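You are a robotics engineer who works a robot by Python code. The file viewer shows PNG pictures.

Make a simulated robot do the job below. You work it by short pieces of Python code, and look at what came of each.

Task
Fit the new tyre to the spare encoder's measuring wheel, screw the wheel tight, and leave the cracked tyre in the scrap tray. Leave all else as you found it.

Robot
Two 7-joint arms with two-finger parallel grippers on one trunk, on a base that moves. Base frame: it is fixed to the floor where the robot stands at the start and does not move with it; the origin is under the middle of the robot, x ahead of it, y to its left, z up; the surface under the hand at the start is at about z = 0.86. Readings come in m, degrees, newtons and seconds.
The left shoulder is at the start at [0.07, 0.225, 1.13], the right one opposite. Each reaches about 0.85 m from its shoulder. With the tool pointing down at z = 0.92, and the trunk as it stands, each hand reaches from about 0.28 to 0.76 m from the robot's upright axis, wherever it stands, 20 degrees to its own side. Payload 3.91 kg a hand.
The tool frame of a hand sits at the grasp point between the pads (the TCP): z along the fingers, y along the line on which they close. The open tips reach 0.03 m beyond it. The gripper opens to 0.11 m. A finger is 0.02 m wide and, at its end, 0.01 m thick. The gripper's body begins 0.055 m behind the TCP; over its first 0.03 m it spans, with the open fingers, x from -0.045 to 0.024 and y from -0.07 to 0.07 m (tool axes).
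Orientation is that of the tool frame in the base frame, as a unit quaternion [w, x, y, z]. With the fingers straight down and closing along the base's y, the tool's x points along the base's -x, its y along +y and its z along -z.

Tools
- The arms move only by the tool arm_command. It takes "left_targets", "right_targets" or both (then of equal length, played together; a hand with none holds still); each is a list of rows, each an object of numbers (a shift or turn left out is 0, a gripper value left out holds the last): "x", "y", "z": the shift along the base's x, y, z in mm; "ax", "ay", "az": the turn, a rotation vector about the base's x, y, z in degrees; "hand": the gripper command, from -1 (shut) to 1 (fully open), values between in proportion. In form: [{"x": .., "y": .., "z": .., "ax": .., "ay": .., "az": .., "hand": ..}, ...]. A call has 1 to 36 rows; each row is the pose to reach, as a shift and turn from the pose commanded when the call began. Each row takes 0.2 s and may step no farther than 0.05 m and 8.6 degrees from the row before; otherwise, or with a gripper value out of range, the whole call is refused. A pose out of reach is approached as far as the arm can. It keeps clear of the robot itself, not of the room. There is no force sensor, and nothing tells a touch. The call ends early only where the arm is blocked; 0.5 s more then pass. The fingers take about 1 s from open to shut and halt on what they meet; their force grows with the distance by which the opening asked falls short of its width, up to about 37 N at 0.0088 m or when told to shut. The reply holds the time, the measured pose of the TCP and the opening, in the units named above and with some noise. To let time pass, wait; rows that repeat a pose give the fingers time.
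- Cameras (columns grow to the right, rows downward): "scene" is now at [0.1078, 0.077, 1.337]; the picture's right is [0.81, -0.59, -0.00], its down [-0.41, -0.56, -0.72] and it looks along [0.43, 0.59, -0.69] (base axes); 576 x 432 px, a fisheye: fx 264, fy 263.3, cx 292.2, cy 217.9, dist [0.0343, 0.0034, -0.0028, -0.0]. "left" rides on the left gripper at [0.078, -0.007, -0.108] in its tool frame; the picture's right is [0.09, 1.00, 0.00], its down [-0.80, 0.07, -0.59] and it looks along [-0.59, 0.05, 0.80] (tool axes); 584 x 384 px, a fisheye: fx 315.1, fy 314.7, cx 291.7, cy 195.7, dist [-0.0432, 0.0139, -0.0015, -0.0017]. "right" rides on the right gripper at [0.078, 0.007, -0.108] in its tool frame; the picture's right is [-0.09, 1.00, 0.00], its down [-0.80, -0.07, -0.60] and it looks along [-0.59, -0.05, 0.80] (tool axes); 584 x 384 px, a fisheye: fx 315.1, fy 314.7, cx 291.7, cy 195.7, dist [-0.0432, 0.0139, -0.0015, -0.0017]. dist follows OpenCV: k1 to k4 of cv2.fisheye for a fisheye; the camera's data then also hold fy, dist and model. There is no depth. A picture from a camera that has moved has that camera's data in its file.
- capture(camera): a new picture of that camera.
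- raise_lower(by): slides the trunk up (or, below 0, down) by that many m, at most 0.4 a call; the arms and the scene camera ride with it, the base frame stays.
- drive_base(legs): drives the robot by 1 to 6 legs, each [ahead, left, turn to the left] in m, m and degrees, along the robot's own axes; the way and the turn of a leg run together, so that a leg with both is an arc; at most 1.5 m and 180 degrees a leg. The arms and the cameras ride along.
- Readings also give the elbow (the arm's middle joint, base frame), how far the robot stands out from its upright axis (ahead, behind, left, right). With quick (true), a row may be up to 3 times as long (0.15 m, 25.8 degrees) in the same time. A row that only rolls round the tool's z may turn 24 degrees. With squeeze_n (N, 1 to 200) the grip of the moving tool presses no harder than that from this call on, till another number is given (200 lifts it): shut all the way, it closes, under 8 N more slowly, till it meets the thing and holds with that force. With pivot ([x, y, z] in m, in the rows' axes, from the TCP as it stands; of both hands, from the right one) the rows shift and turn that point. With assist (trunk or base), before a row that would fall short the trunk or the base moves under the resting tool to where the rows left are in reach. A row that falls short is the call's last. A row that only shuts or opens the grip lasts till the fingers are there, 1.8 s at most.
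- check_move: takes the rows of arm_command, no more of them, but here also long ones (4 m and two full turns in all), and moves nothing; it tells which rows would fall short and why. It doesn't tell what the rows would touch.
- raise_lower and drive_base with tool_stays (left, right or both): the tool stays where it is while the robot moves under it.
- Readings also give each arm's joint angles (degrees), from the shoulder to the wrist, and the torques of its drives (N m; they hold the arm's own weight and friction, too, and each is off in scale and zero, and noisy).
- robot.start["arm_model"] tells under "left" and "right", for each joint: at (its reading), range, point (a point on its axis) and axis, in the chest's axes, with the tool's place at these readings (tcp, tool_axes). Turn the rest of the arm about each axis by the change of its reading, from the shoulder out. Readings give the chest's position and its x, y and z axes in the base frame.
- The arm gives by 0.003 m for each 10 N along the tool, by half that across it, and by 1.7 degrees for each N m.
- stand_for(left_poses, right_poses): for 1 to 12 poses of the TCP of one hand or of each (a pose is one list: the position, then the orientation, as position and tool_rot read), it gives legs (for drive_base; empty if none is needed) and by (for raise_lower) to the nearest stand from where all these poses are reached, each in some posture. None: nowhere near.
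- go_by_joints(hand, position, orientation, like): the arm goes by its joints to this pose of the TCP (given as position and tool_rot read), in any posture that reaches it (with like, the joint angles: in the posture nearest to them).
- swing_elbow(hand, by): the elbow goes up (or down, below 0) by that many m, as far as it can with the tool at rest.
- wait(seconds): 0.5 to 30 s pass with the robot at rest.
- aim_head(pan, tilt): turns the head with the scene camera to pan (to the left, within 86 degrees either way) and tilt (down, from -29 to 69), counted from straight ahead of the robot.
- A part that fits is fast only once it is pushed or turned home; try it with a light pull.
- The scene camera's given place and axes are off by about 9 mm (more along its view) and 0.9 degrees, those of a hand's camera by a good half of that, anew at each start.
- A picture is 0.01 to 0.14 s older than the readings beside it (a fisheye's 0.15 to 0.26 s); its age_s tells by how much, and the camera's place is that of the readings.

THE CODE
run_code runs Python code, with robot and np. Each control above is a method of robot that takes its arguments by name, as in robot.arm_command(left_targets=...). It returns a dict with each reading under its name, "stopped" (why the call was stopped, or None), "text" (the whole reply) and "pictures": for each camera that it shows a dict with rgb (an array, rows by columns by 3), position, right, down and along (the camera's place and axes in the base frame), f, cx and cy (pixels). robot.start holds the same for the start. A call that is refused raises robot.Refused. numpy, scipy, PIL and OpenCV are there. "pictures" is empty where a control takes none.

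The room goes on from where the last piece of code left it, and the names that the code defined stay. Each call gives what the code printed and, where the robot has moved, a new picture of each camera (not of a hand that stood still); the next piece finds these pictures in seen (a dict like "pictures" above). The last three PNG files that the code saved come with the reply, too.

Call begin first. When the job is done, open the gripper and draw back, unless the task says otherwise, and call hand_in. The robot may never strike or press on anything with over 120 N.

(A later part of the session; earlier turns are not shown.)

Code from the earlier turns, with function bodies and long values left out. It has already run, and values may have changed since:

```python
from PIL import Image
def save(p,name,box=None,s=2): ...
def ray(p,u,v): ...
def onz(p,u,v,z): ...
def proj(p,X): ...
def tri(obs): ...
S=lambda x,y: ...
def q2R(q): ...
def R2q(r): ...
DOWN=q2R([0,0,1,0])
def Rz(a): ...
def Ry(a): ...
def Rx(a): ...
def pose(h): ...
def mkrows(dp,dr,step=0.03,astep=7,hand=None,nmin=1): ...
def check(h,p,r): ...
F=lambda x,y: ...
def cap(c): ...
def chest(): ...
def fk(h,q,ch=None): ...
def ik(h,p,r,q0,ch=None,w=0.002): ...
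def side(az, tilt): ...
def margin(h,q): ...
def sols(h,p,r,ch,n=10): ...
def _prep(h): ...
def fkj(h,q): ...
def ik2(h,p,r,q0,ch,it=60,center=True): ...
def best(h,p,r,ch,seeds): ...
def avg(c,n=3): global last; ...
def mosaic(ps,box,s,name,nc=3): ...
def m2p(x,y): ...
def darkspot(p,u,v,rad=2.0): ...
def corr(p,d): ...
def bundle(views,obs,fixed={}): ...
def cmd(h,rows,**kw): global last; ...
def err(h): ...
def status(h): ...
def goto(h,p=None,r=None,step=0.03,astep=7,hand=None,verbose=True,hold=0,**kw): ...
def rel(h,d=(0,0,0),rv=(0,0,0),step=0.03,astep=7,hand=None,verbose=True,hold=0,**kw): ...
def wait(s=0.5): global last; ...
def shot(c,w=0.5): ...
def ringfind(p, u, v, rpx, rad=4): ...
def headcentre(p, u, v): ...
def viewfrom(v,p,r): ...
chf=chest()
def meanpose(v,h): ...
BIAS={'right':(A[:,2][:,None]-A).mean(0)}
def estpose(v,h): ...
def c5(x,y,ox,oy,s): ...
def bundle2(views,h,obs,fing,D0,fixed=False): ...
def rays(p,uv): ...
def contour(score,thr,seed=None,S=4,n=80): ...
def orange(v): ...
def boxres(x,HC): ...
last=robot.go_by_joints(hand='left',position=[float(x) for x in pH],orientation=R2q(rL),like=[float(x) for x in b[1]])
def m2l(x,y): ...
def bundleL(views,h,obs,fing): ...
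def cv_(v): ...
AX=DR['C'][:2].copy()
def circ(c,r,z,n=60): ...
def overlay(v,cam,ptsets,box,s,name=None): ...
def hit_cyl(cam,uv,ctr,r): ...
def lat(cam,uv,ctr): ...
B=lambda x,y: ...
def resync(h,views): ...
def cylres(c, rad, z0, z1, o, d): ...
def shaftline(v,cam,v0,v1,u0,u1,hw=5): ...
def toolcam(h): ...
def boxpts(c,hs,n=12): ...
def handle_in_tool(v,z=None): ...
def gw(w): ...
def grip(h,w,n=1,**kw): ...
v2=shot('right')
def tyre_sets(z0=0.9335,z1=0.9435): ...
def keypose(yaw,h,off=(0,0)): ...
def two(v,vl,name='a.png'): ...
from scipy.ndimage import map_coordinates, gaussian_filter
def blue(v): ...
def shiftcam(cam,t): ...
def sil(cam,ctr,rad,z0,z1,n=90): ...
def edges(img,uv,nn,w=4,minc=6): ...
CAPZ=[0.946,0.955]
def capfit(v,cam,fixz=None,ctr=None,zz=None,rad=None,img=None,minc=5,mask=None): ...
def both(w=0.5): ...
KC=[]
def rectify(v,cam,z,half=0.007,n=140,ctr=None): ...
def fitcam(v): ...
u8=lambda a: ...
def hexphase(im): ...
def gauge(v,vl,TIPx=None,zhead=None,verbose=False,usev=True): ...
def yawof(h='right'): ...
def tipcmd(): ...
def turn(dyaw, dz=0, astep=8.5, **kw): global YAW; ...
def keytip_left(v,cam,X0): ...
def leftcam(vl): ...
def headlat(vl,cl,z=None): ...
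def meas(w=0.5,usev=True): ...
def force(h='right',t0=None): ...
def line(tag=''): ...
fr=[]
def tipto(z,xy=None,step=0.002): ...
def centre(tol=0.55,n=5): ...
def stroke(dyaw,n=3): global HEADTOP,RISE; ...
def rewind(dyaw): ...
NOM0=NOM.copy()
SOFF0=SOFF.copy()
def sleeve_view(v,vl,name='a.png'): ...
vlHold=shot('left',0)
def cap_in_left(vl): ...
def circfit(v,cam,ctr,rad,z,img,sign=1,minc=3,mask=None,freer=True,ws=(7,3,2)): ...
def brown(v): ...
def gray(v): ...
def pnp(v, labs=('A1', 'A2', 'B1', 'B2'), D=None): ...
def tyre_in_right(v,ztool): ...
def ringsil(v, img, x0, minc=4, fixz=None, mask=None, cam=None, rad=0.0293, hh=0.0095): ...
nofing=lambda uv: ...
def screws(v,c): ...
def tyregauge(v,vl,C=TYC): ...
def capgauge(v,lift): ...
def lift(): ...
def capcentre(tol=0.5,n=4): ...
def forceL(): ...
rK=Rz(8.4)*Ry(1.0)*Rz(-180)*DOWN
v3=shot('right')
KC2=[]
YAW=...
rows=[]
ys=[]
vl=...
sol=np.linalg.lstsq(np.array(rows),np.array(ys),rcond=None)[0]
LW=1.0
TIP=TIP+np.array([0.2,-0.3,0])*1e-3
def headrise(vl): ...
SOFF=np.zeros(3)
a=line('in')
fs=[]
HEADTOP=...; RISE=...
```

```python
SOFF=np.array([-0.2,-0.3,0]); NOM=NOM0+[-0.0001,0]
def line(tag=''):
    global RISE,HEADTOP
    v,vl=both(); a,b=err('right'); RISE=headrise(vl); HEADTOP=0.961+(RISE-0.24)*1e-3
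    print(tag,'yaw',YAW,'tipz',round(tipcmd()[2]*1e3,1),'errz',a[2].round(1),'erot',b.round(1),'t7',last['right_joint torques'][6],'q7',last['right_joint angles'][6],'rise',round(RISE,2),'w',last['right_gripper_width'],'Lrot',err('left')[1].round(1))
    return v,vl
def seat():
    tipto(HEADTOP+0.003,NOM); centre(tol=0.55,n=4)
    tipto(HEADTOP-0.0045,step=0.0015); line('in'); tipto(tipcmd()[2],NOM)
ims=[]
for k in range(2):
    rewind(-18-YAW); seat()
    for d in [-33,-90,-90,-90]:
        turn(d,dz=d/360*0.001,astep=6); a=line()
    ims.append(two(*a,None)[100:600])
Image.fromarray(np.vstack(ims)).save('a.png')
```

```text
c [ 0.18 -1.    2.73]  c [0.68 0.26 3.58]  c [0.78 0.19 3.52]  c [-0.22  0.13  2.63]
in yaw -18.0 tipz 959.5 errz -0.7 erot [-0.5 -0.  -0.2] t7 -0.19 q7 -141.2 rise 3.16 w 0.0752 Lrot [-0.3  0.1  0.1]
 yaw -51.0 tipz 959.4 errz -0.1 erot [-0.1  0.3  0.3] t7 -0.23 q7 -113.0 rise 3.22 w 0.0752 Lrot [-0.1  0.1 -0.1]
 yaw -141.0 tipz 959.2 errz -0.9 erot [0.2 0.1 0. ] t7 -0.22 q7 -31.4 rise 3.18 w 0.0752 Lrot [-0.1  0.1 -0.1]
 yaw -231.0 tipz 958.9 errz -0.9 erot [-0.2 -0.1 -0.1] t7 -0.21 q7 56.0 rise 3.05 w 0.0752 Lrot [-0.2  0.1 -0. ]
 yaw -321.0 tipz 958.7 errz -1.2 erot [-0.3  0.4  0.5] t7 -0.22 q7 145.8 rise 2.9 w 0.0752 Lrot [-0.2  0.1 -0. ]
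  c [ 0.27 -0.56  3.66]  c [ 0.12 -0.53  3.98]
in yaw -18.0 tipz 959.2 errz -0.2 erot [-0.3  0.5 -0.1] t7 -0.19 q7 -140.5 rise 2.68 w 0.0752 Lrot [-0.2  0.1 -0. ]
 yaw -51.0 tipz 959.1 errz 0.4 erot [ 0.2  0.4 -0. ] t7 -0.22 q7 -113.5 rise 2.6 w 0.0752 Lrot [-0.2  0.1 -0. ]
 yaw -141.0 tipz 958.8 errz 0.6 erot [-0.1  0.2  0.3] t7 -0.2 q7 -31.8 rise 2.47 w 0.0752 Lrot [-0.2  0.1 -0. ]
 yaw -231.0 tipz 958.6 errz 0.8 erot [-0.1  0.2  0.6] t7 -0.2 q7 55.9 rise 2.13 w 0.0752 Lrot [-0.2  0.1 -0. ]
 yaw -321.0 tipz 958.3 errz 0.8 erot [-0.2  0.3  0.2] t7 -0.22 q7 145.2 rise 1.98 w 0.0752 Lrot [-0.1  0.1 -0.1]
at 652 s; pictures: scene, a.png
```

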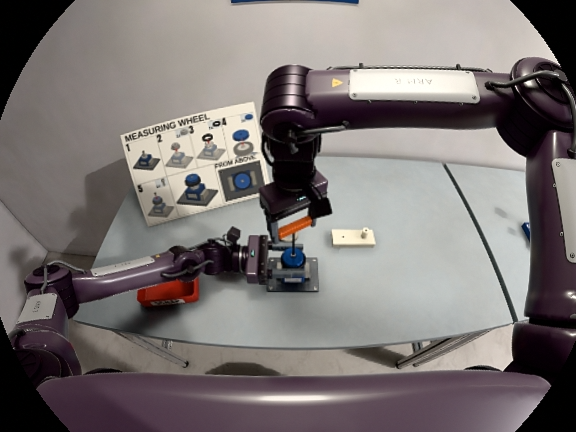

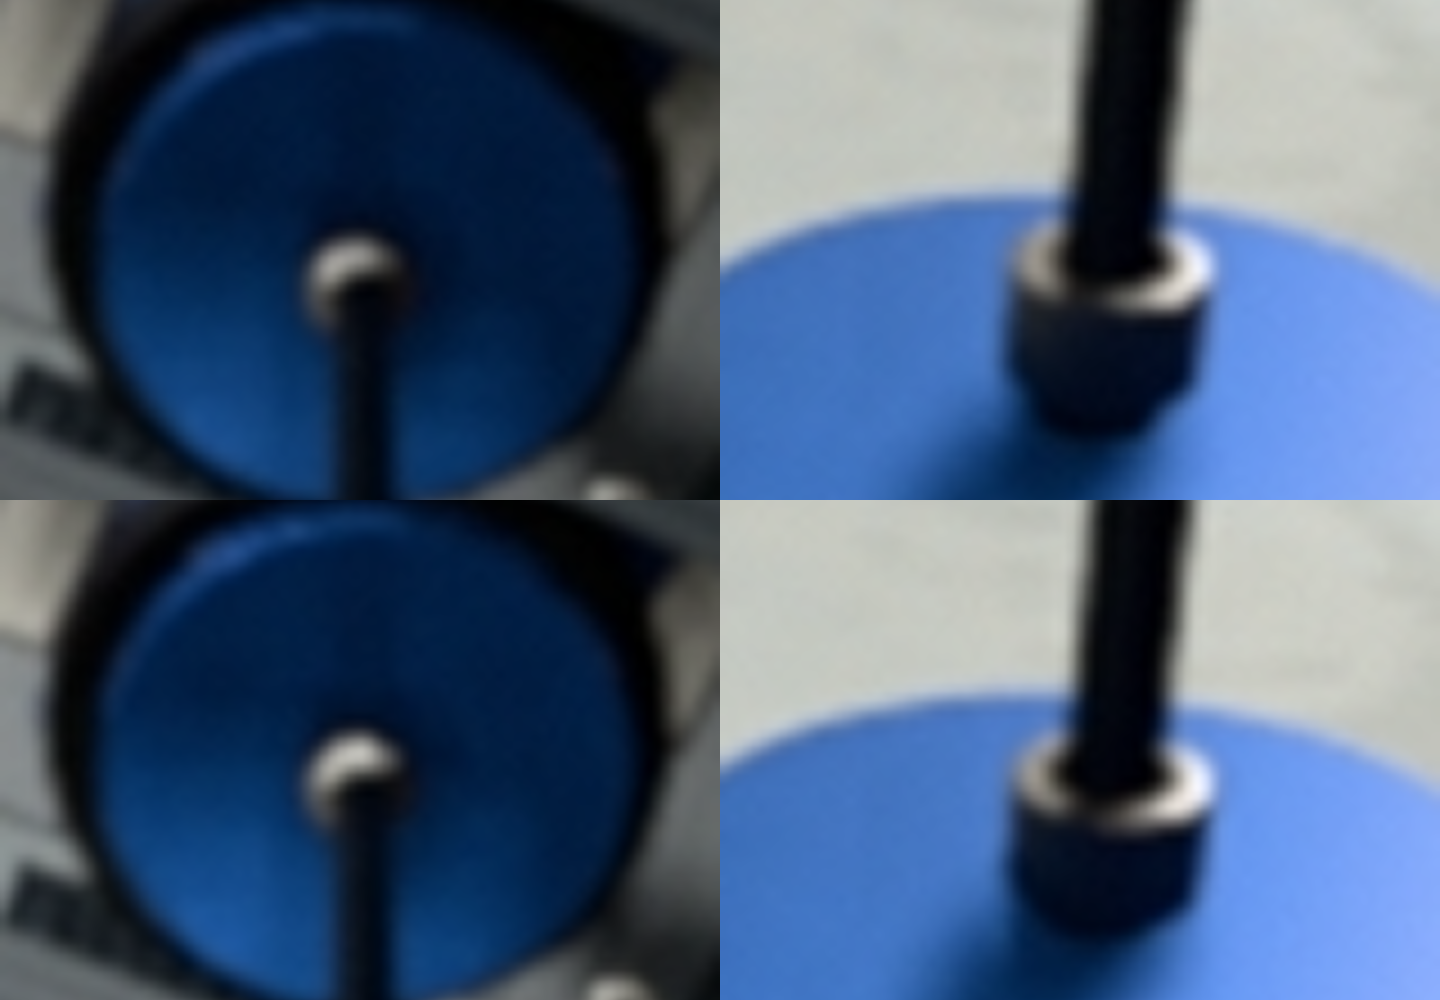

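```python
rewind(-18-YAW); seat()
for d in [-33,-90,-90,-90]:
    turn(d,dz=d/360*0.001,astep=6); a=line()
rewind(-18-YAW); seat()
for d in [-33,-60,-60]:
    turn(d,dz=d/360*0.001,astep=6); b=line()
    if abs(err('right')[1][2])>0.9 or abs(last['right_joint torques'][6]+0.2)>0.1: break
Image.fromarray(np.vstack([two(*a,None)[100:600],two(*b,None)[100:600]])).save('a.png')
```

```text
c [ 1.08 -0.44  1.74]  c [ 1.03 -0.41  1.91]  c [-0.15 -0.5   1.62]
in yaw -18.0 tipz 958.2 errz 0.3 erot [-0.2  0.   0.1] t7 -0.19 q7 -140.5 rise 1.95 w 0.0752 Lrot [-0.2  0.1 -0. ]
 yaw -51.0 tipz 958.1 errz 0.2 erot [-0.   0.3  0.4] t7 -0.21 q7 -112.3 rise 1.91 w 0.0752 Lrot [-0.2  0.1 -0. ]
 yaw -141.0 tipz 957.9 errz -0.7 erot [-0.   0.1  0. ] t7 -0.19 q7 -30.8 rise 1.7 w 0.0752 Lrot [-0.1  0.1 -0.1]
 yaw -231.0 tipz 957.6 errz -1.3 erot [-0.1  0.   0.2] t7 -0.2 q7 56.1 rise 1.47 w 0.0752 Lrot [-0.2  0.1 -0.1]
 yaw -321.0 tipz 957.4 errz -1.1 erot [-0.2  0.3  0.3] t7 -0.19 q7 145.2 rise 1.19 w 0.0752 Lrot [-0.2  0.   0. ]
  c [ 0.73 -0.52  1.14]  c [ 0.78 -0.48  1.21]  c [0.58 0.73 1.49]  c [-0.19  0.61  1.61]  c [-0.19 -0.21  1.23]
in yaw -18.0 tipz 957.4 errz 0.1 erot [-0.1  0.   0.3] t7 -0.17 q7 -140.7 rise 1.17 w 0.0752 Lrot [-0.2  0.1 -0. ]
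 yaw -51.0 tipz 957.4 errz 0.3 erot [0.1 0.3 0.2] t7 -0.18 q7 -112.3 rise 1.11 w 0.0752 Lrot [-0.2  0.1  0.2]
 yaw -111.0 tipz 957.2 errz 0.5 erot [0.2 0.1 0.2] t7 -0.21 q7 -58.7 rise 0.96 w 0.0752 Lrot [-0.3  0.  -0.1]
 yaw -171.0 tipz 957.0 errz 0.5 erot [-0.1  0.1  0.2] t7 -0.22 q7 -3.4 rise 0.7 w 0.0752 Lrot [-0.2  0.1 -0. ]
at 705 s; pictures: scene, right, a.png
```

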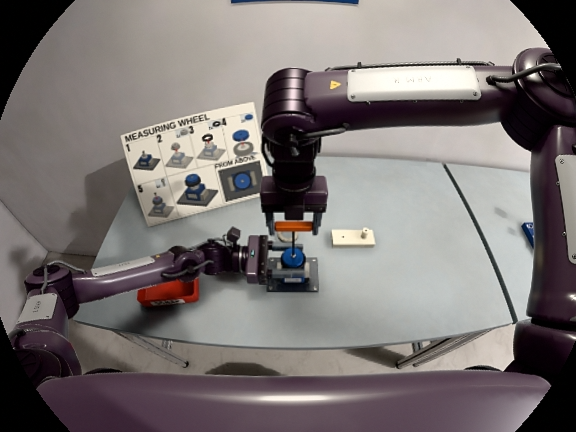

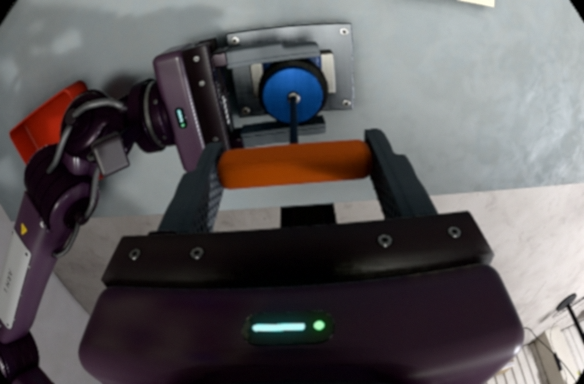

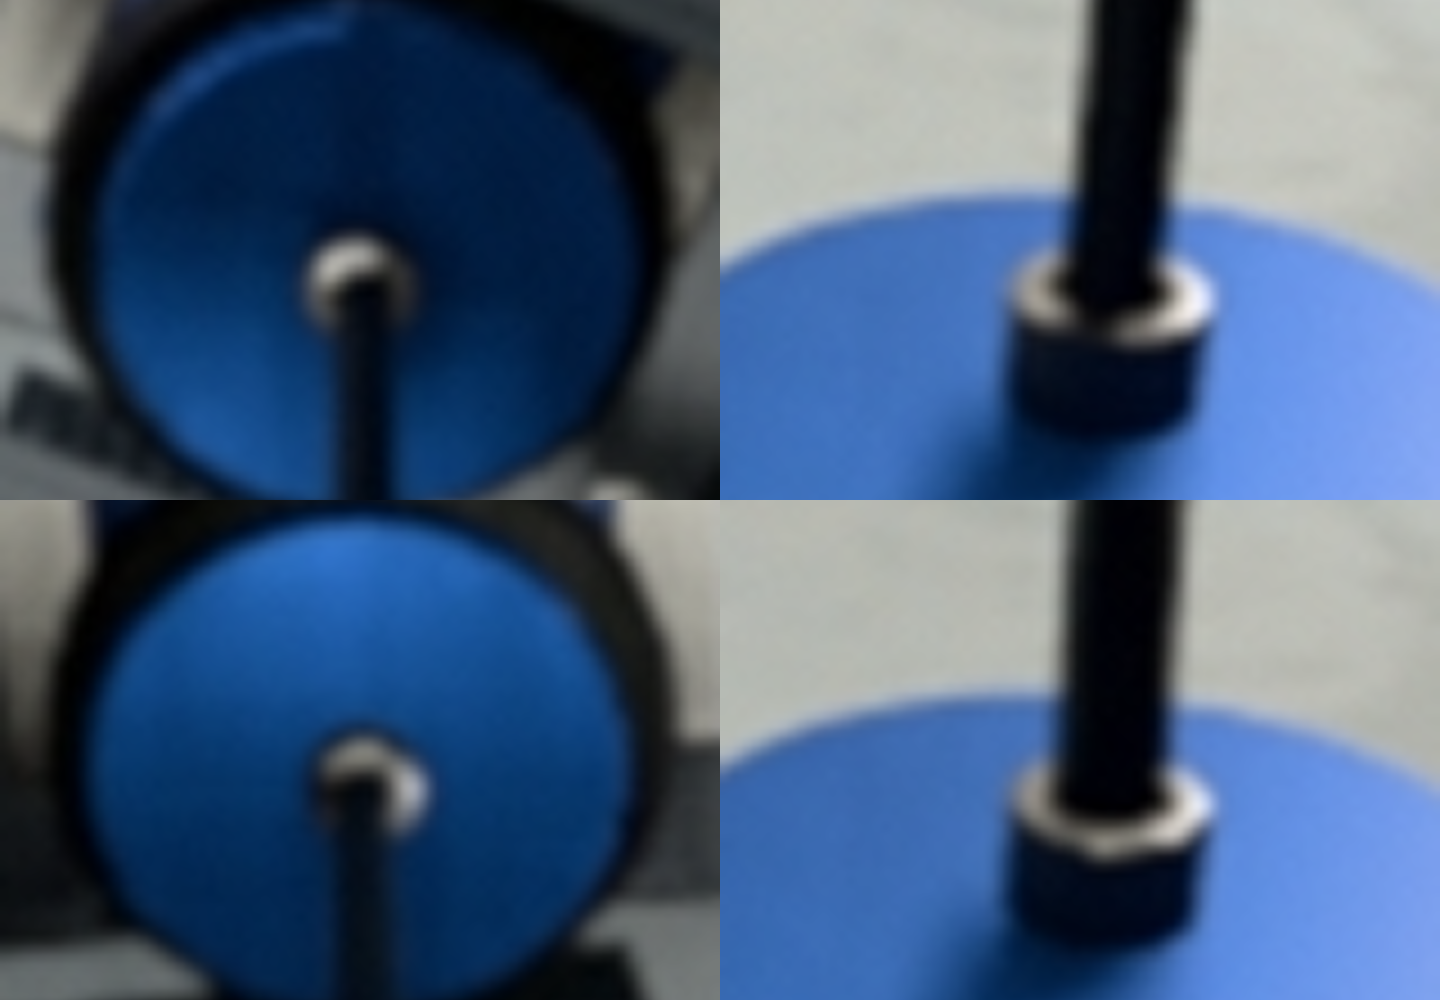

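```python
fs=[]
while YAW>-335:
    turn(-12,dz=-12/360*0.001,astep=4); b=line(); fs.append(b); print('      ',last['right_joint torques'],last['left_joint torques'])
    if abs(err('right')[1][2])>0.9 or abs(last['right_joint torques'][6]+0.2)>0.12 or last['stopped']: break
two(*b);
```

```text
yaw -183.0 tipz 957.0 errz 0.5 erot [-0.2 -0.1  0.5] t7 -0.21 q7 8.1 rise 0.7 w 0.0752 Lrot [-0.2  0.1  0.2]
       [17.13, 2.89, 7.6, -4.25, 0.15, -0.41, -0.21] [12.14, 3.52, 4.96, 3.67, 0.68, 0.11, -0.06]
 yaw -195.0 tipz 957.0 errz 0.5 erot [-0.1 -0.1  0.5] t7 -0.21 q7 19.4 rise 0.75 w 0.0752 Lrot [-0.1  0.1 -0.1]
       [17.02, 3.15, 7.87, -3.5, 0.17, -0.13, -0.21] [12.14, 3.65, 4.93, 3.41, 0.68, 0.07, -0.05]
 yaw -207.0 tipz 956.9 errz 0.6 erot [-0.4 -0.   0.2] t7 -0.2 q7 32.3 rise 0.63 w 0.0752 Lrot [-0.2  0.1 -0.2]
       [16.82, 3.01, 7.65, -3.65, 0.14, -0.09, -0.2] [12.19, 3.71, 4.97, 3.5, 0.66, 0.08, -0.05]
 yaw -219.0 tipz 956.9 errz -0.5 erot [ 0.1 -0.1 -0. ] t7 -0.2 q7 43.8 rise 0.71 w 0.0752 Lrot [-0.2  0.1 -0. ]
       [16.04, 2.28, 6.87, -3.62, 0.12, -0.37, -0.2] [12.45, 3.69, 4.9, 3.68, 0.58, 0.11, -0.05]
 yaw -231.0 tipz 956.9 errz -0.7 erot [-0.3 -0.1  0.3] t7 -0.21 q7 56.0 rise 0.62 w 0.0752 Lrot [-0.3  0.  -0.1]
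       [15.76, 2.2, 6.99, -3.27, 0.1, -0.12, -0.21] [12.19, 3.72, 5.03, 3.68, 0.67, 0.12, -0.05]
 yaw -243.0 tipz 956.8 errz -0.6 erot [-0.2 -0.   0.3] t7 -0.2 q7 67.6 rise 0.67 w 0.0752 Lrot [-0.4  0.   0.1]
       [16.82, 2.31, 7.75, -3.72, 0.04, -0.11, -0.2] [12.34, 3.78, 4.92, 3.63, 0.66, 0.07, -0.02]
 yaw -255.0 tipz 956.8 errz -0.6 erot [-0.3  0.   0.4] t7 -0.18 q7 80.0 rise 0.65 w 0.0752 Lrot [-0.5 -0.1 -0.1]
       [16.64, 3.5, 7.27, -3.37, -0.32, -0.17, -0.18] [12.56, 3.78, 4.98, 3.57, 0.58, 0.02, 0.0]
 yaw -267.0 tipz 956.8 errz -0.7 erot [-0.2  0.2  0.2] t7 -0.2 q7 91.4 rise 0.65 w 0.0752 Lrot [-0.5 -0.1 -0.4]
       [17.5, 2.83, 7.62, -4.67, 0.09, -0.73, -0.2] [12.05, 3.3, 5.18, 3.49, 0.67, 0.25, 0.0]
 yaw -279.0 tipz 956.7 errz -1.1 erot [-0.3  0.3  0.2] t7 -0.09 q7 104.0 rise 0.61 w 0.0752 Lrot [-0.5 -0.1 -0.4]
       [17.02, 2.82, 7.26, -3.69, -0.14, -0.28, -0.09] [12.3, 3.71, 5.12, 3.62, 0.67, 0.08, -0.04]
 yaw -291.0 tipz 956.7 errz -1.2 erot [-0.1  0.2 -0. ] t7 -0.15 q7 116.6 rise 0.75 w 0.0752 Lrot [-0.3  0.  -0.1]
       [16.35, 3.09, 7.67, -3.32, -0.02, -0.09, -0.15] [12.55, 3.97, 4.9, 3.78, 0.59, -0.08, -0.02]
 yaw -303.0 tipz 956.7 errz -1.3 erot [-0.2  0.   0.2] t7 -0.1 q7 127.7 rise 0.59 w 0.0752 Lrot [-0.3 -0.1 -0. ]
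       [16.85, 3.3, 7.88, -3.3, 0.09, -0.12, -0.1] [12.73, 3.89, 4.95, 3.97, 0.51, -0.19, -0.01]
 yaw -315.0 tipz 956.6 errz -1.3 erot [-0.1  0.2  0. ] t7 -0.12 q7 140.4 rise 0.63 w 0.0752 Lrot [-0.2 -0.  -0.1]
       [16.7, 3.48, 7.66, -3.91, 0.06, -0.35, -0.12] [12.2, 3.66, 5.07, 3.65, 0.68, 0.11, 0.0]
 yaw -327.0 tipz 956.6 errz -1.3 erot [0.  0.3 0.1] t7 -0.11 q7 151.6 rise 0.67 w 0.0752 Lrot [-0.3 -0.1 -0.2]
       [17.05, 3.46, 7.28, -3.84, -0.39, -0.32, -0.11] [11.77, 3.47, 5.34, 3.45, 0.82, 0.24, 0.03]
 yaw -339.0 tipz 956.6 errz -1.4 erot [ 0.2  0.4 -0. ] t7 -0.1 q7 162.8 rise 0.72 w 0.0752 Lrot [-0.2 -0.  -0.1]
       [17.87, 3.5, 7.22, -3.95, -0.34, -0.73, -0.1] [12.24, 3.59, 5.05, 3.63, 0.73, 0.14, 0.0]
at 725 s; pictures: scene, right, a.png
```

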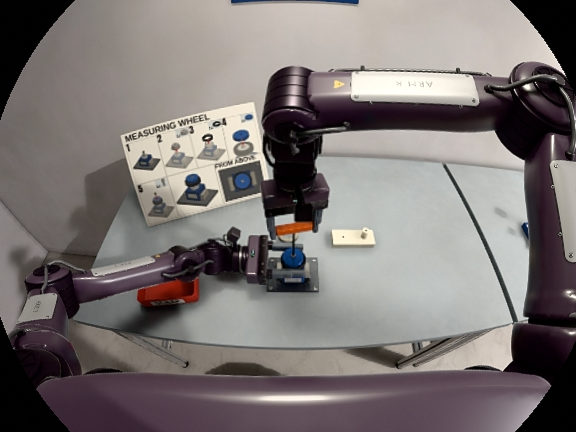

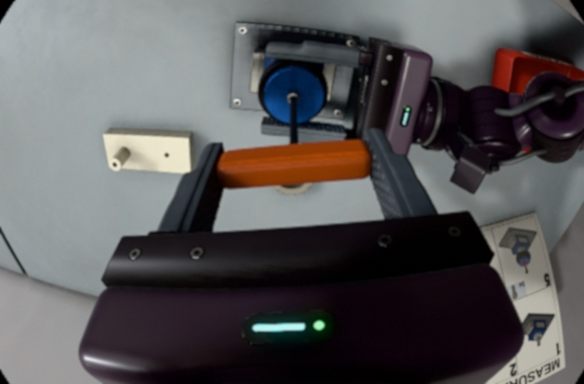

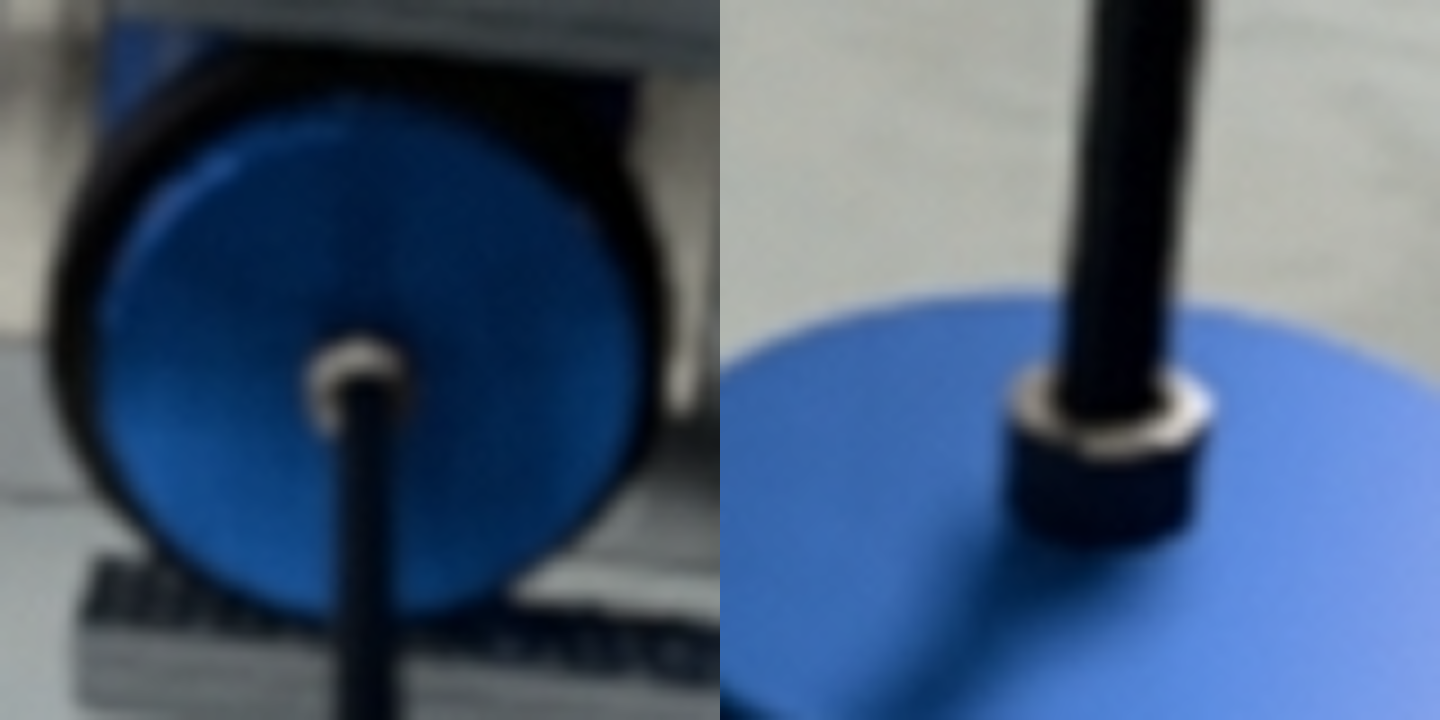

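```python
for i,(v,vl) in enumerate(fs):
    cl=leftcam(vl); cp=proj(cl,np.r_[AX,CAPZ[1]])[0]; hl=headlat(vl,cl)
    p,r=estpose(v,'right'); e,k,wd=keytip_left(vl,cl,np.r_[AX,0.957])
    ob=screws(v,cv_(v)); c=cv_(v)
    print(-183-12*i,'cap px',cp.round(2),'headlat',np.round(hl,2),'key u',round(np.polyval(k,139),2),round(k[0],3),'wd',round(wd,2),'bg',np.round(darkspot(vl,175,133,3),2),'z fk',round((fk('right',v['right_q'],chf)[0]+BIAS['right'][3]-v['right_cp'])[2]*1e3,1))
mosaic([f[1] for f in fs],(264,125,309,165),6.5,'a.png',5)
mosaic([f[1] for f in fs[::2]],(204,120,364,240),2.4,'b.png',4)
```

```text
-183 cap px [286.   151.75] headlat [-0.26 21.98] key u 286.7 -0.073 wd 12.56 bg [175.44 134.19] z fk 1.2
-195 cap px [286.04 151.81] headlat [-0.27 21.92] key u 286.76 -0.075 wd 11.79 bg [175.44 134.19] z fk 1.2
-207 cap px [286.15 151.8 ] headlat [-0.45 21.94] key u 286.55 -0.075 wd 11.77 bg [175.44 134.19] z fk -0.0
-219 cap px [286.08 151.82] headlat [-0.32 21.96] key u 286.6 -0.078 wd 12.53 bg [175.56 134.31] z fk -0.4
-231 cap px [286.01 151.7 ] headlat [-0.13 21.86] key u 286.62 -0.086 wd 12.98 bg [175.56 134.56] z fk 0.5
-243 cap px [286.04 151.65] headlat [-0.24 21.91] key u 286.82 -0.088 wd 12.63 bg [175.56 134.69] z fk 0.8
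-255 cap px [286.06 151.74] headlat [-0.34 21.94] key u 286.73 -0.092 wd 11.86 bg [175.56 134.81] z fk -0.8
-267 cap px [285.99 151.6 ] headlat [-0.26 21.91] key u 286.47 -0.093 wd 11.74 bg [175.69 134.69] z fk -0.6
-279 cap px [285.94 151.58] headlat [-0.09 21.86] key u 286.59 -0.095 wd 12.51 bg [175.56 134.69] z fk 0.6
-291 cap px [286.04 151.82] headlat [-0.28 21.87] key u 286.63 -0.103 wd 13.01 bg [175.56 134.56] z fk 0.0
-303 cap px [285.94 151.7 ] headlat [-0.32 22.  ] key u 286.7 -0.107 wd 12.72 bg [175.56 134.56] z fk -0.2
-315 cap px [286.03 151.74] headlat [-0.47 21.88] key u 286.69 -0.108 wd 12.09 bg [175.31 134.44] z fk -0.7
-327 cap px [285.99 151.69] headlat [-0.41 21.92] key u 286.44 -0.109 wd 11.75 bg [175.31 134.56] z fk -0.4
-339 cap px [286.1  151.81] headlat [-0.52 21.92] key u 286.51 -0.107 wd 12.52 bg [175.19 134.44] z fk -0.7
at 725 s; pictures: a.png, b.png
```

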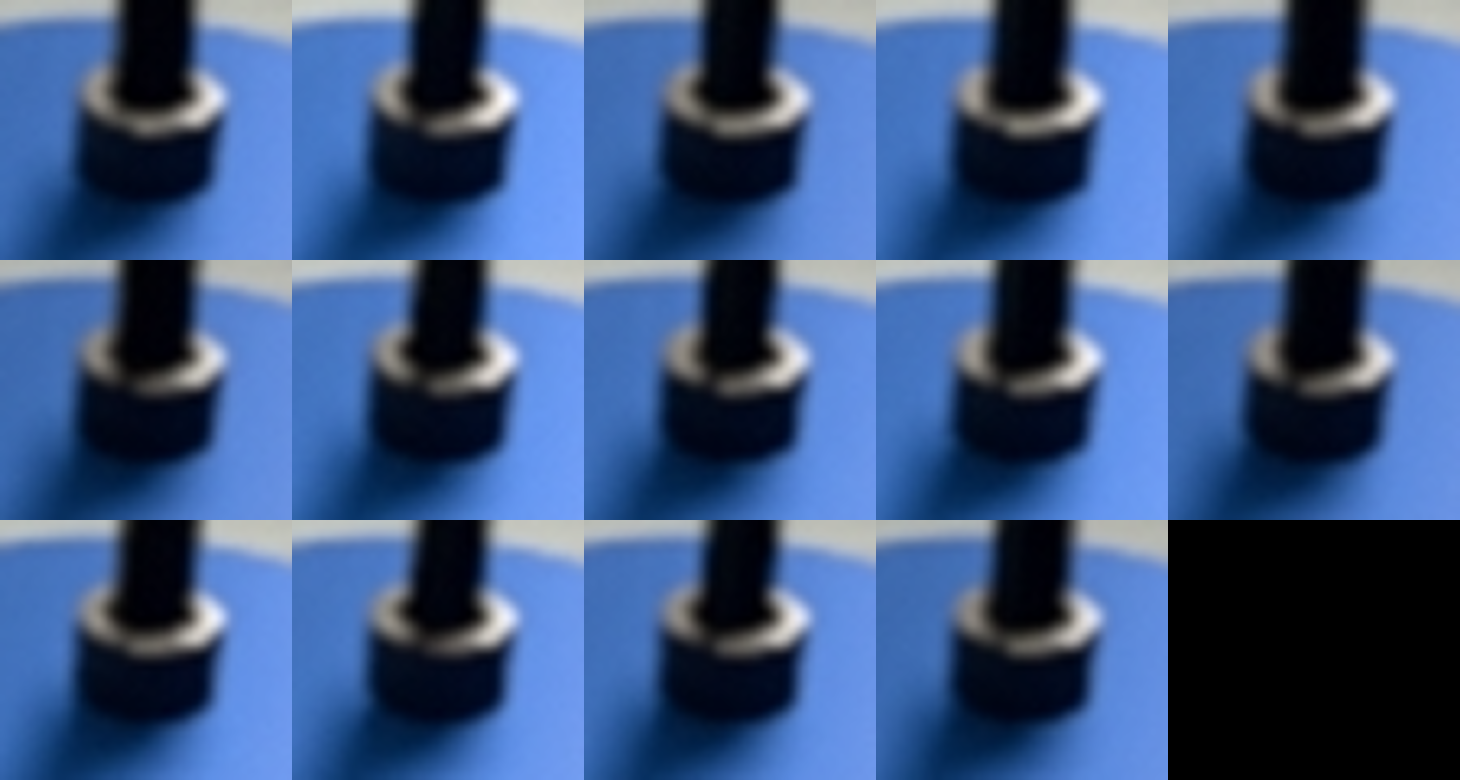

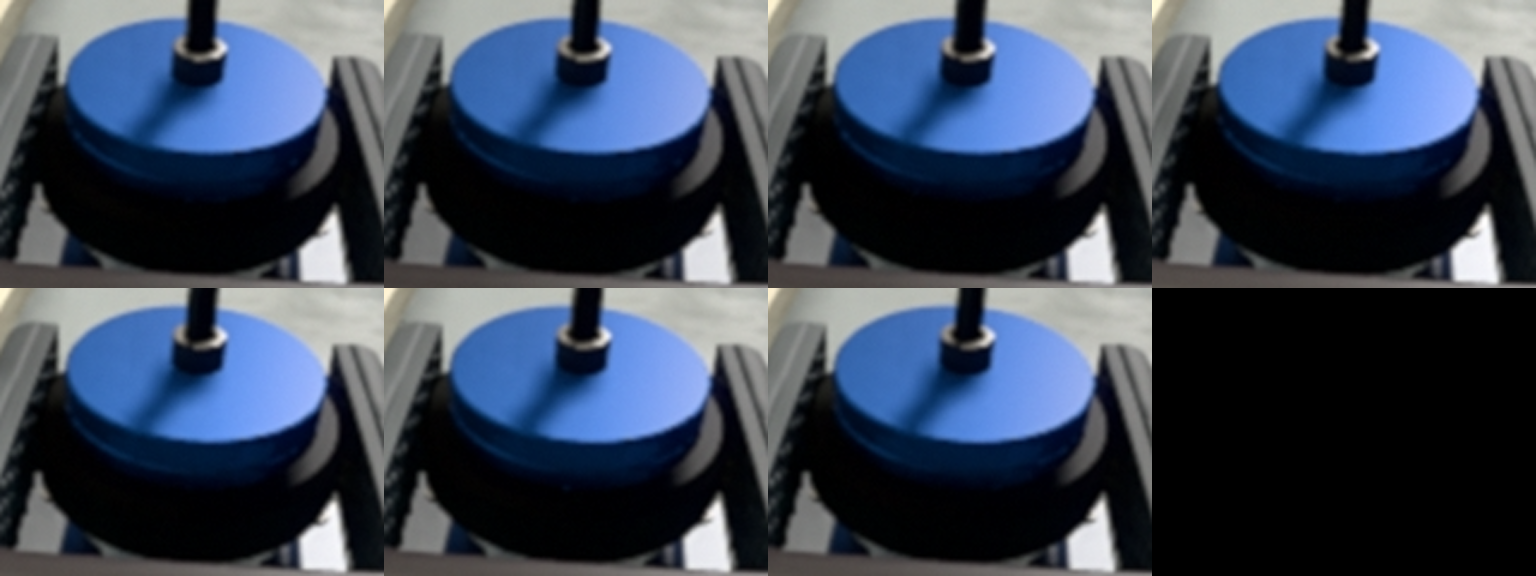

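```python
tipto(HEADTOP+0.008); a=both(); print('rise without key',headrise(a[1]),headlat(a[1],leftcam(a[1])))
print(last['right_joint torques'],handle_in_tool(a[0],14.4))
mosaic([KC[4][2],a[1]],(214,110,354,240),5,'a.png',2)
turn(150);turn(153); print(YAW,last['right_joint torques'])
tipto(HEADTOP+0.003,NOM); centre(tol=0.55,n=4); TQ0=np.array(last['right_joint torques'])
for z in [0.958,0.9565,0.955,0.9535]:
    tipto(z,step=0.0015); line('in'); print(force().round(1))
    if force()[2]<-8: break
tipto(tipcmd()[2],NOM); fs2=[]
for i in range(8):
    turn(-8,astep=4); b=line(); fs2.append(b); print('      ',last['right_joint torques'],last['left_joint torques'])
    if abs(err('right')[1][2])>1.1 or abs(last['right_joint torques'][6]+0.2)>0.5 or last['stopped']: break
```

```text
rise without key 0.6409602394797931 (np.float64(-0.37968315300531685), np.float64(22.05910979319985))
[28.78, 6.62, 16.84, -8.13, -0.01, 0.2, -0.14] (array([ 3.004 , -0.4205, -0.4898, 15.    ]), np.float64(0.47058127016574564))
-36.0 [14.36, 5.19, 4.31, -5.33, 0.16, -0.05, -0.14]
  c [ 1.47 -0.1   2.24]  c [ 0.82 -0.15  1.56]  c [-0.06 -0.11  1.05]
in yaw -36.0 tipz 958.0 errz 4.3 erot [0.3 0.1 0.1] t7 -0.18 q7 -123.9 rise 0.64 w 0.0749 Lrot [-0.1 -0.  -0. ]
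[  0.5   0.3 -11.4   0. ]
 yaw -44.0 tipz 958.0 errz 4.4 erot [0.2 0.5 0.2] t7 -0.16 q7 -118.3 rise 0.65 w 0.0749 Lrot [-0.2 -0.1  0.1]
       [11.19, 2.84, 2.64, -3.72, 0.05, -0.65, -0.16] [12.45, 3.22, 5.09, 4.71, 0.7, 0.65, -0.02]
 yaw -52.0 tipz 958.0 errz 4.4 erot [0.2 0.4 0.2] t7 -0.16 q7 -111.2 rise 0.72 w 0.0749 Lrot [-0.3  0.  -0.1]
       [11.29, 2.71, 3.02, -3.29, 0.08, -0.38, -0.16] [12.54, 2.92, 5.29, 4.67, 0.77, 0.55, -0.03]
 yaw -60.0 tipz 958.0 errz 4.4 erot [-0.1  0.3  0.1] t7 -0.18 q7 -104.1 rise 0.63 w 0.0749 Lrot [-0.2 -0.1  0.1]
       [12.15, 3.06, 3.83, -3.94, 0.36, -0.59, -0.18] [12.28, 2.85, 5.4, 4.5, 0.86, 0.62, -0.04]
 yaw -68.0 tipz 958.0 errz 4.4 erot [-0.1  0.2  0.3] t7 -0.18 q7 -97.2 rise 0.74 w 0.0749 Lrot [-0.2 -0.1  0.1]
       [12.77, 3.29, 4.47, -3.88, 0.52, -0.34, -0.18] [12.62, 2.93, 5.53, 4.43, 0.84, 0.5, 0.0]
 yaw -76.0 tipz 958.0 errz 2.6 erot [-0.1  0.4 -0. ] t7 -0.19 q7 -89.8 rise 0.76 w 0.0749 Lrot [-0.2 -0.1  0.1]
       [13.55, 3.38, 4.9, -4.26, 0.38, -0.3, -0.19] [12.74, 3.23, 5.61, 4.39, 0.88, 0.42, -0.02]
 yaw -84.0 tipz 958.0 errz 0.6 erot [-0.2  0.2  0.5] t7 -0.18 q7 -83.0 rise 0.68 w 0.0749 Lrot [-0.2  0.   0. ]
       [14.83, 3.14, 5.63, -4.58, 0.41, -0.19, -0.18] [12.9, 3.6, 5.59, 4.2, 0.87, 0.27, -0.01]
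 yaw -92.0 tipz 958.0 errz 0.6 erot [0.  0.  0.4] t7 -0.22 q7 -75.7 rise 0.73 w 0.0749 Lrot [-0.3  0.  -0.1]
       [14.36, 4.07, 5.44, -4.99, 0.28, -0.28, -0.22] [12.85, 3.81, 5.51, 4.29, 0.87, 0.31, 0.0]
 yaw -100.0 tipz 958.0 errz 0.6 erot [-0.1  0.2  0.6] t7 -0.08 q7 -68.9 rise 0.66 w 0.0749 Lrot [-0.2 -0.1  0.1]
       [15.23, 3.52, 5.5, -4.79, 0.14, -0.54, -0.08] [12.43, 3.31, 5.58, 3.94, 0.94, 0.46, 0.01]
at 750 s; pictures: scene, right, a.png
```

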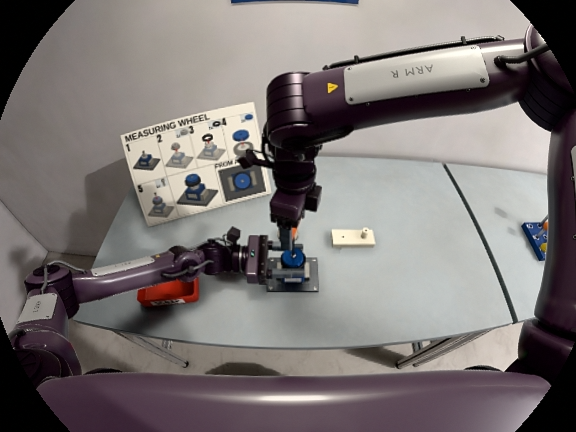

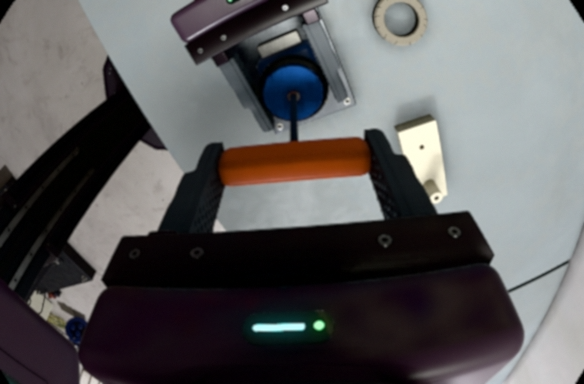

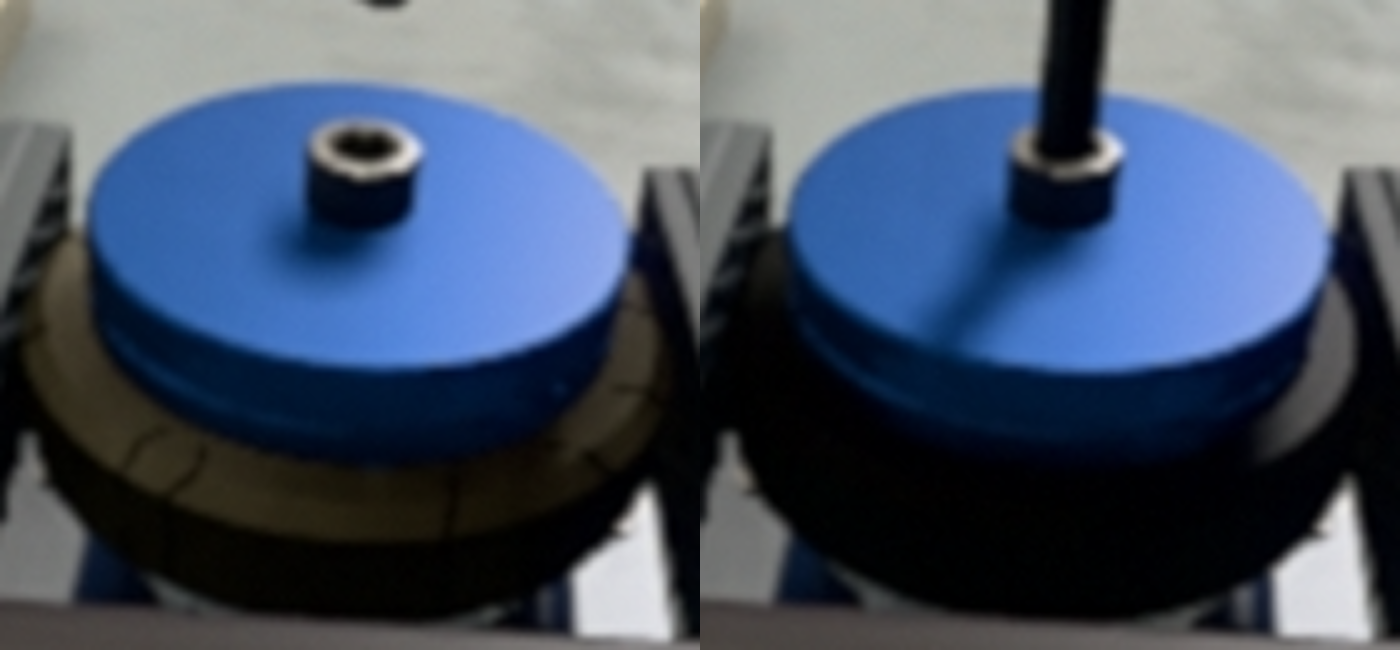

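```python
print(handle_in_tool(fs2[-1][0],14.4),handle_in_tool(fs2[-1][0]))
for i in range(10):
    turn(-4,astep=4); b=line(); fs2.append(b); print('      ',last['right_joint torques'],last['left_joint torques'],handle_in_tool(b[0],14.4)[0][:3].round(2))
    if abs(err('right')[1][2])>1.1 or abs(last['right_joint torques'][6]+0.2)>0.5 or last['stopped']: break
mosaic([f[1] for f in fs2[7:]],(264,125,309,165),6.5,'a.png',4)
mosaic([v3,fs[-1][0],fs2[-1][0]],(212,70,382,200),3,'b.png',3)
```

```text
(array([ 2.7853,  0.0436, -0.075 , 15.    ]), np.float64(0.31834096833375763)) (array([ 2.7141,  0.0334, -0.0718, 14.5212]), np.float64(0.32573314772572964))
 yaw -104.0 tipz 958.0 errz 0.5 erot [-0.   0.4  0.4] t7 -0.02 q7 -65.2 rise 0.67 w 0.0749 Lrot [-0.2 -0.  -0.1]
       [16.62, 4.17, 6.26, -5.56, 0.14, -0.53, -0.02] [12.3, 2.98, 5.7, 3.72, 1.04, 0.56, -0.03] [ 2.78  0.11 -0.03]
 yaw -108.0 tipz 958.0 errz 0.5 erot [-0.2  0.4  0.6] t7 -0.01 q7 -61.9 rise 0.57 w 0.0749 Lrot [-0.3  0.  -0.1]
       [16.18, 4.48, 6.28, -5.81, 0.12, -0.81, -0.01] [13.25, 3.51, 5.34, 4.6, 0.69, 0.06, -0.05] [ 2.85  0.17 -0.03]
 yaw -112.0 tipz 958.0 errz 0.5 erot [-0.1  0.1  0.2] t7 -0.04 q7 -57.7 rise 0.65 w 0.0749 Lrot [-0.2  0.1 -0.2]
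       [15.2, 4.03, 5.71, -4.71, 0.17, -0.48, -0.04] [12.64, 3.34, 5.47, 4.09, 0.86, 0.3, -0.02] [ 2.84  0.21 -0.04]
 yaw -116.0 tipz 958.0 errz 0.5 erot [-0.2  0.   0.4] t7 0.0 q7 -54.2 rise 0.61 w 0.0749 Lrot [-0.2  0.   0. ]
       [15.25, 3.94, 5.85, -4.89, 0.1, -0.52, 0.0] [12.89, 3.17, 5.24, 4.31, 0.72, 0.14, -0.02] [ 2.91  0.18 -0.46]
 yaw -120.0 tipz 958.0 errz 0.5 erot [-0.1  0.1  0.5] t7 -0.02 q7 -50.7 rise 0.71 w 0.0749 Lrot [-0.2  0.  -0.2]
       [15.6, 3.44, 5.85, -4.67, 0.09, -0.55, -0.02] [12.52, 3.84, 5.45, 4.32, 0.88, 0.32, -0.01] [ 2.84  0.15 -0.16]
 yaw -124.0 tipz 958.0 errz 0.0 erot [-0.1 -0.1  0.6] t7 -0.05 q7 -46.7 rise 0.61 w 0.0749 Lrot [-0.2 -0.  -0.1]
       [15.23, 3.58, 5.99, -4.62, 0.12, -0.45, -0.05] [13.03, 3.65, 5.34, 4.36, 0.71, 0.1, -0.02] [ 2.8   0.21 -0.1 ]
 yaw -128.0 tipz 958.0 errz 0.8 erot [-0.1  0.2  0.7] t7 -0.02 q7 -43.6 rise 0.69 w 0.0749 Lrot [-0.1 -0.  -0.2]
       [15.58, 3.16, 5.92, -4.94, 0.07, -0.58, -0.02] [13.05, 3.32, 5.29, 4.49, 0.73, 0.12, -0.02] [ 2.78  0.05 -0.02]
 yaw -132.0 tipz 958.0 errz 0.8 erot [-0.   0.1  0.5] t7 0.03 q7 -39.8 rise 0.66 w 0.0749 Lrot [-0.2  0.  -0.3]
       [15.44, 3.63, 5.91, -5.17, 0.12, -0.84, 0.03] [12.77, 3.46, 5.37, 4.55, 0.85, 0.35, -0.04] [ 2.78  0.09 -0.02]
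 yaw -136.0 tipz 958.0 errz 1.6 erot [-0.1  0.3  0.4] t7 0.0 q7 -36.3 rise 0.77 w 0.0749 Lrot [-0.2  0.  -0.3]
       [15.75, 3.98, 5.87, -4.7, 0.17, -0.91, 0.0] [12.28, 3.33, 5.5, 4.1, 0.96, 0.65, -0.01] [ 2.78  0.06 -0.  ]
 yaw -140.0 tipz 958.0 errz 0.7 erot [-0.1  0.3  0.5] t7 0.04 q7 -32.5 rise 0.63 w 0.0749 Lrot [-0.2  0.1 -0.2]
       [15.63, 3.48, 6.24, -5.19, 0.17, -0.89, 0.04] [13.1, 3.23, 5.23, 4.59, 0.7, 0.32, 0.03] [ 2.8   0.13 -0.02]
at 761 s; pictures: scene, right, a.png, b.png
```

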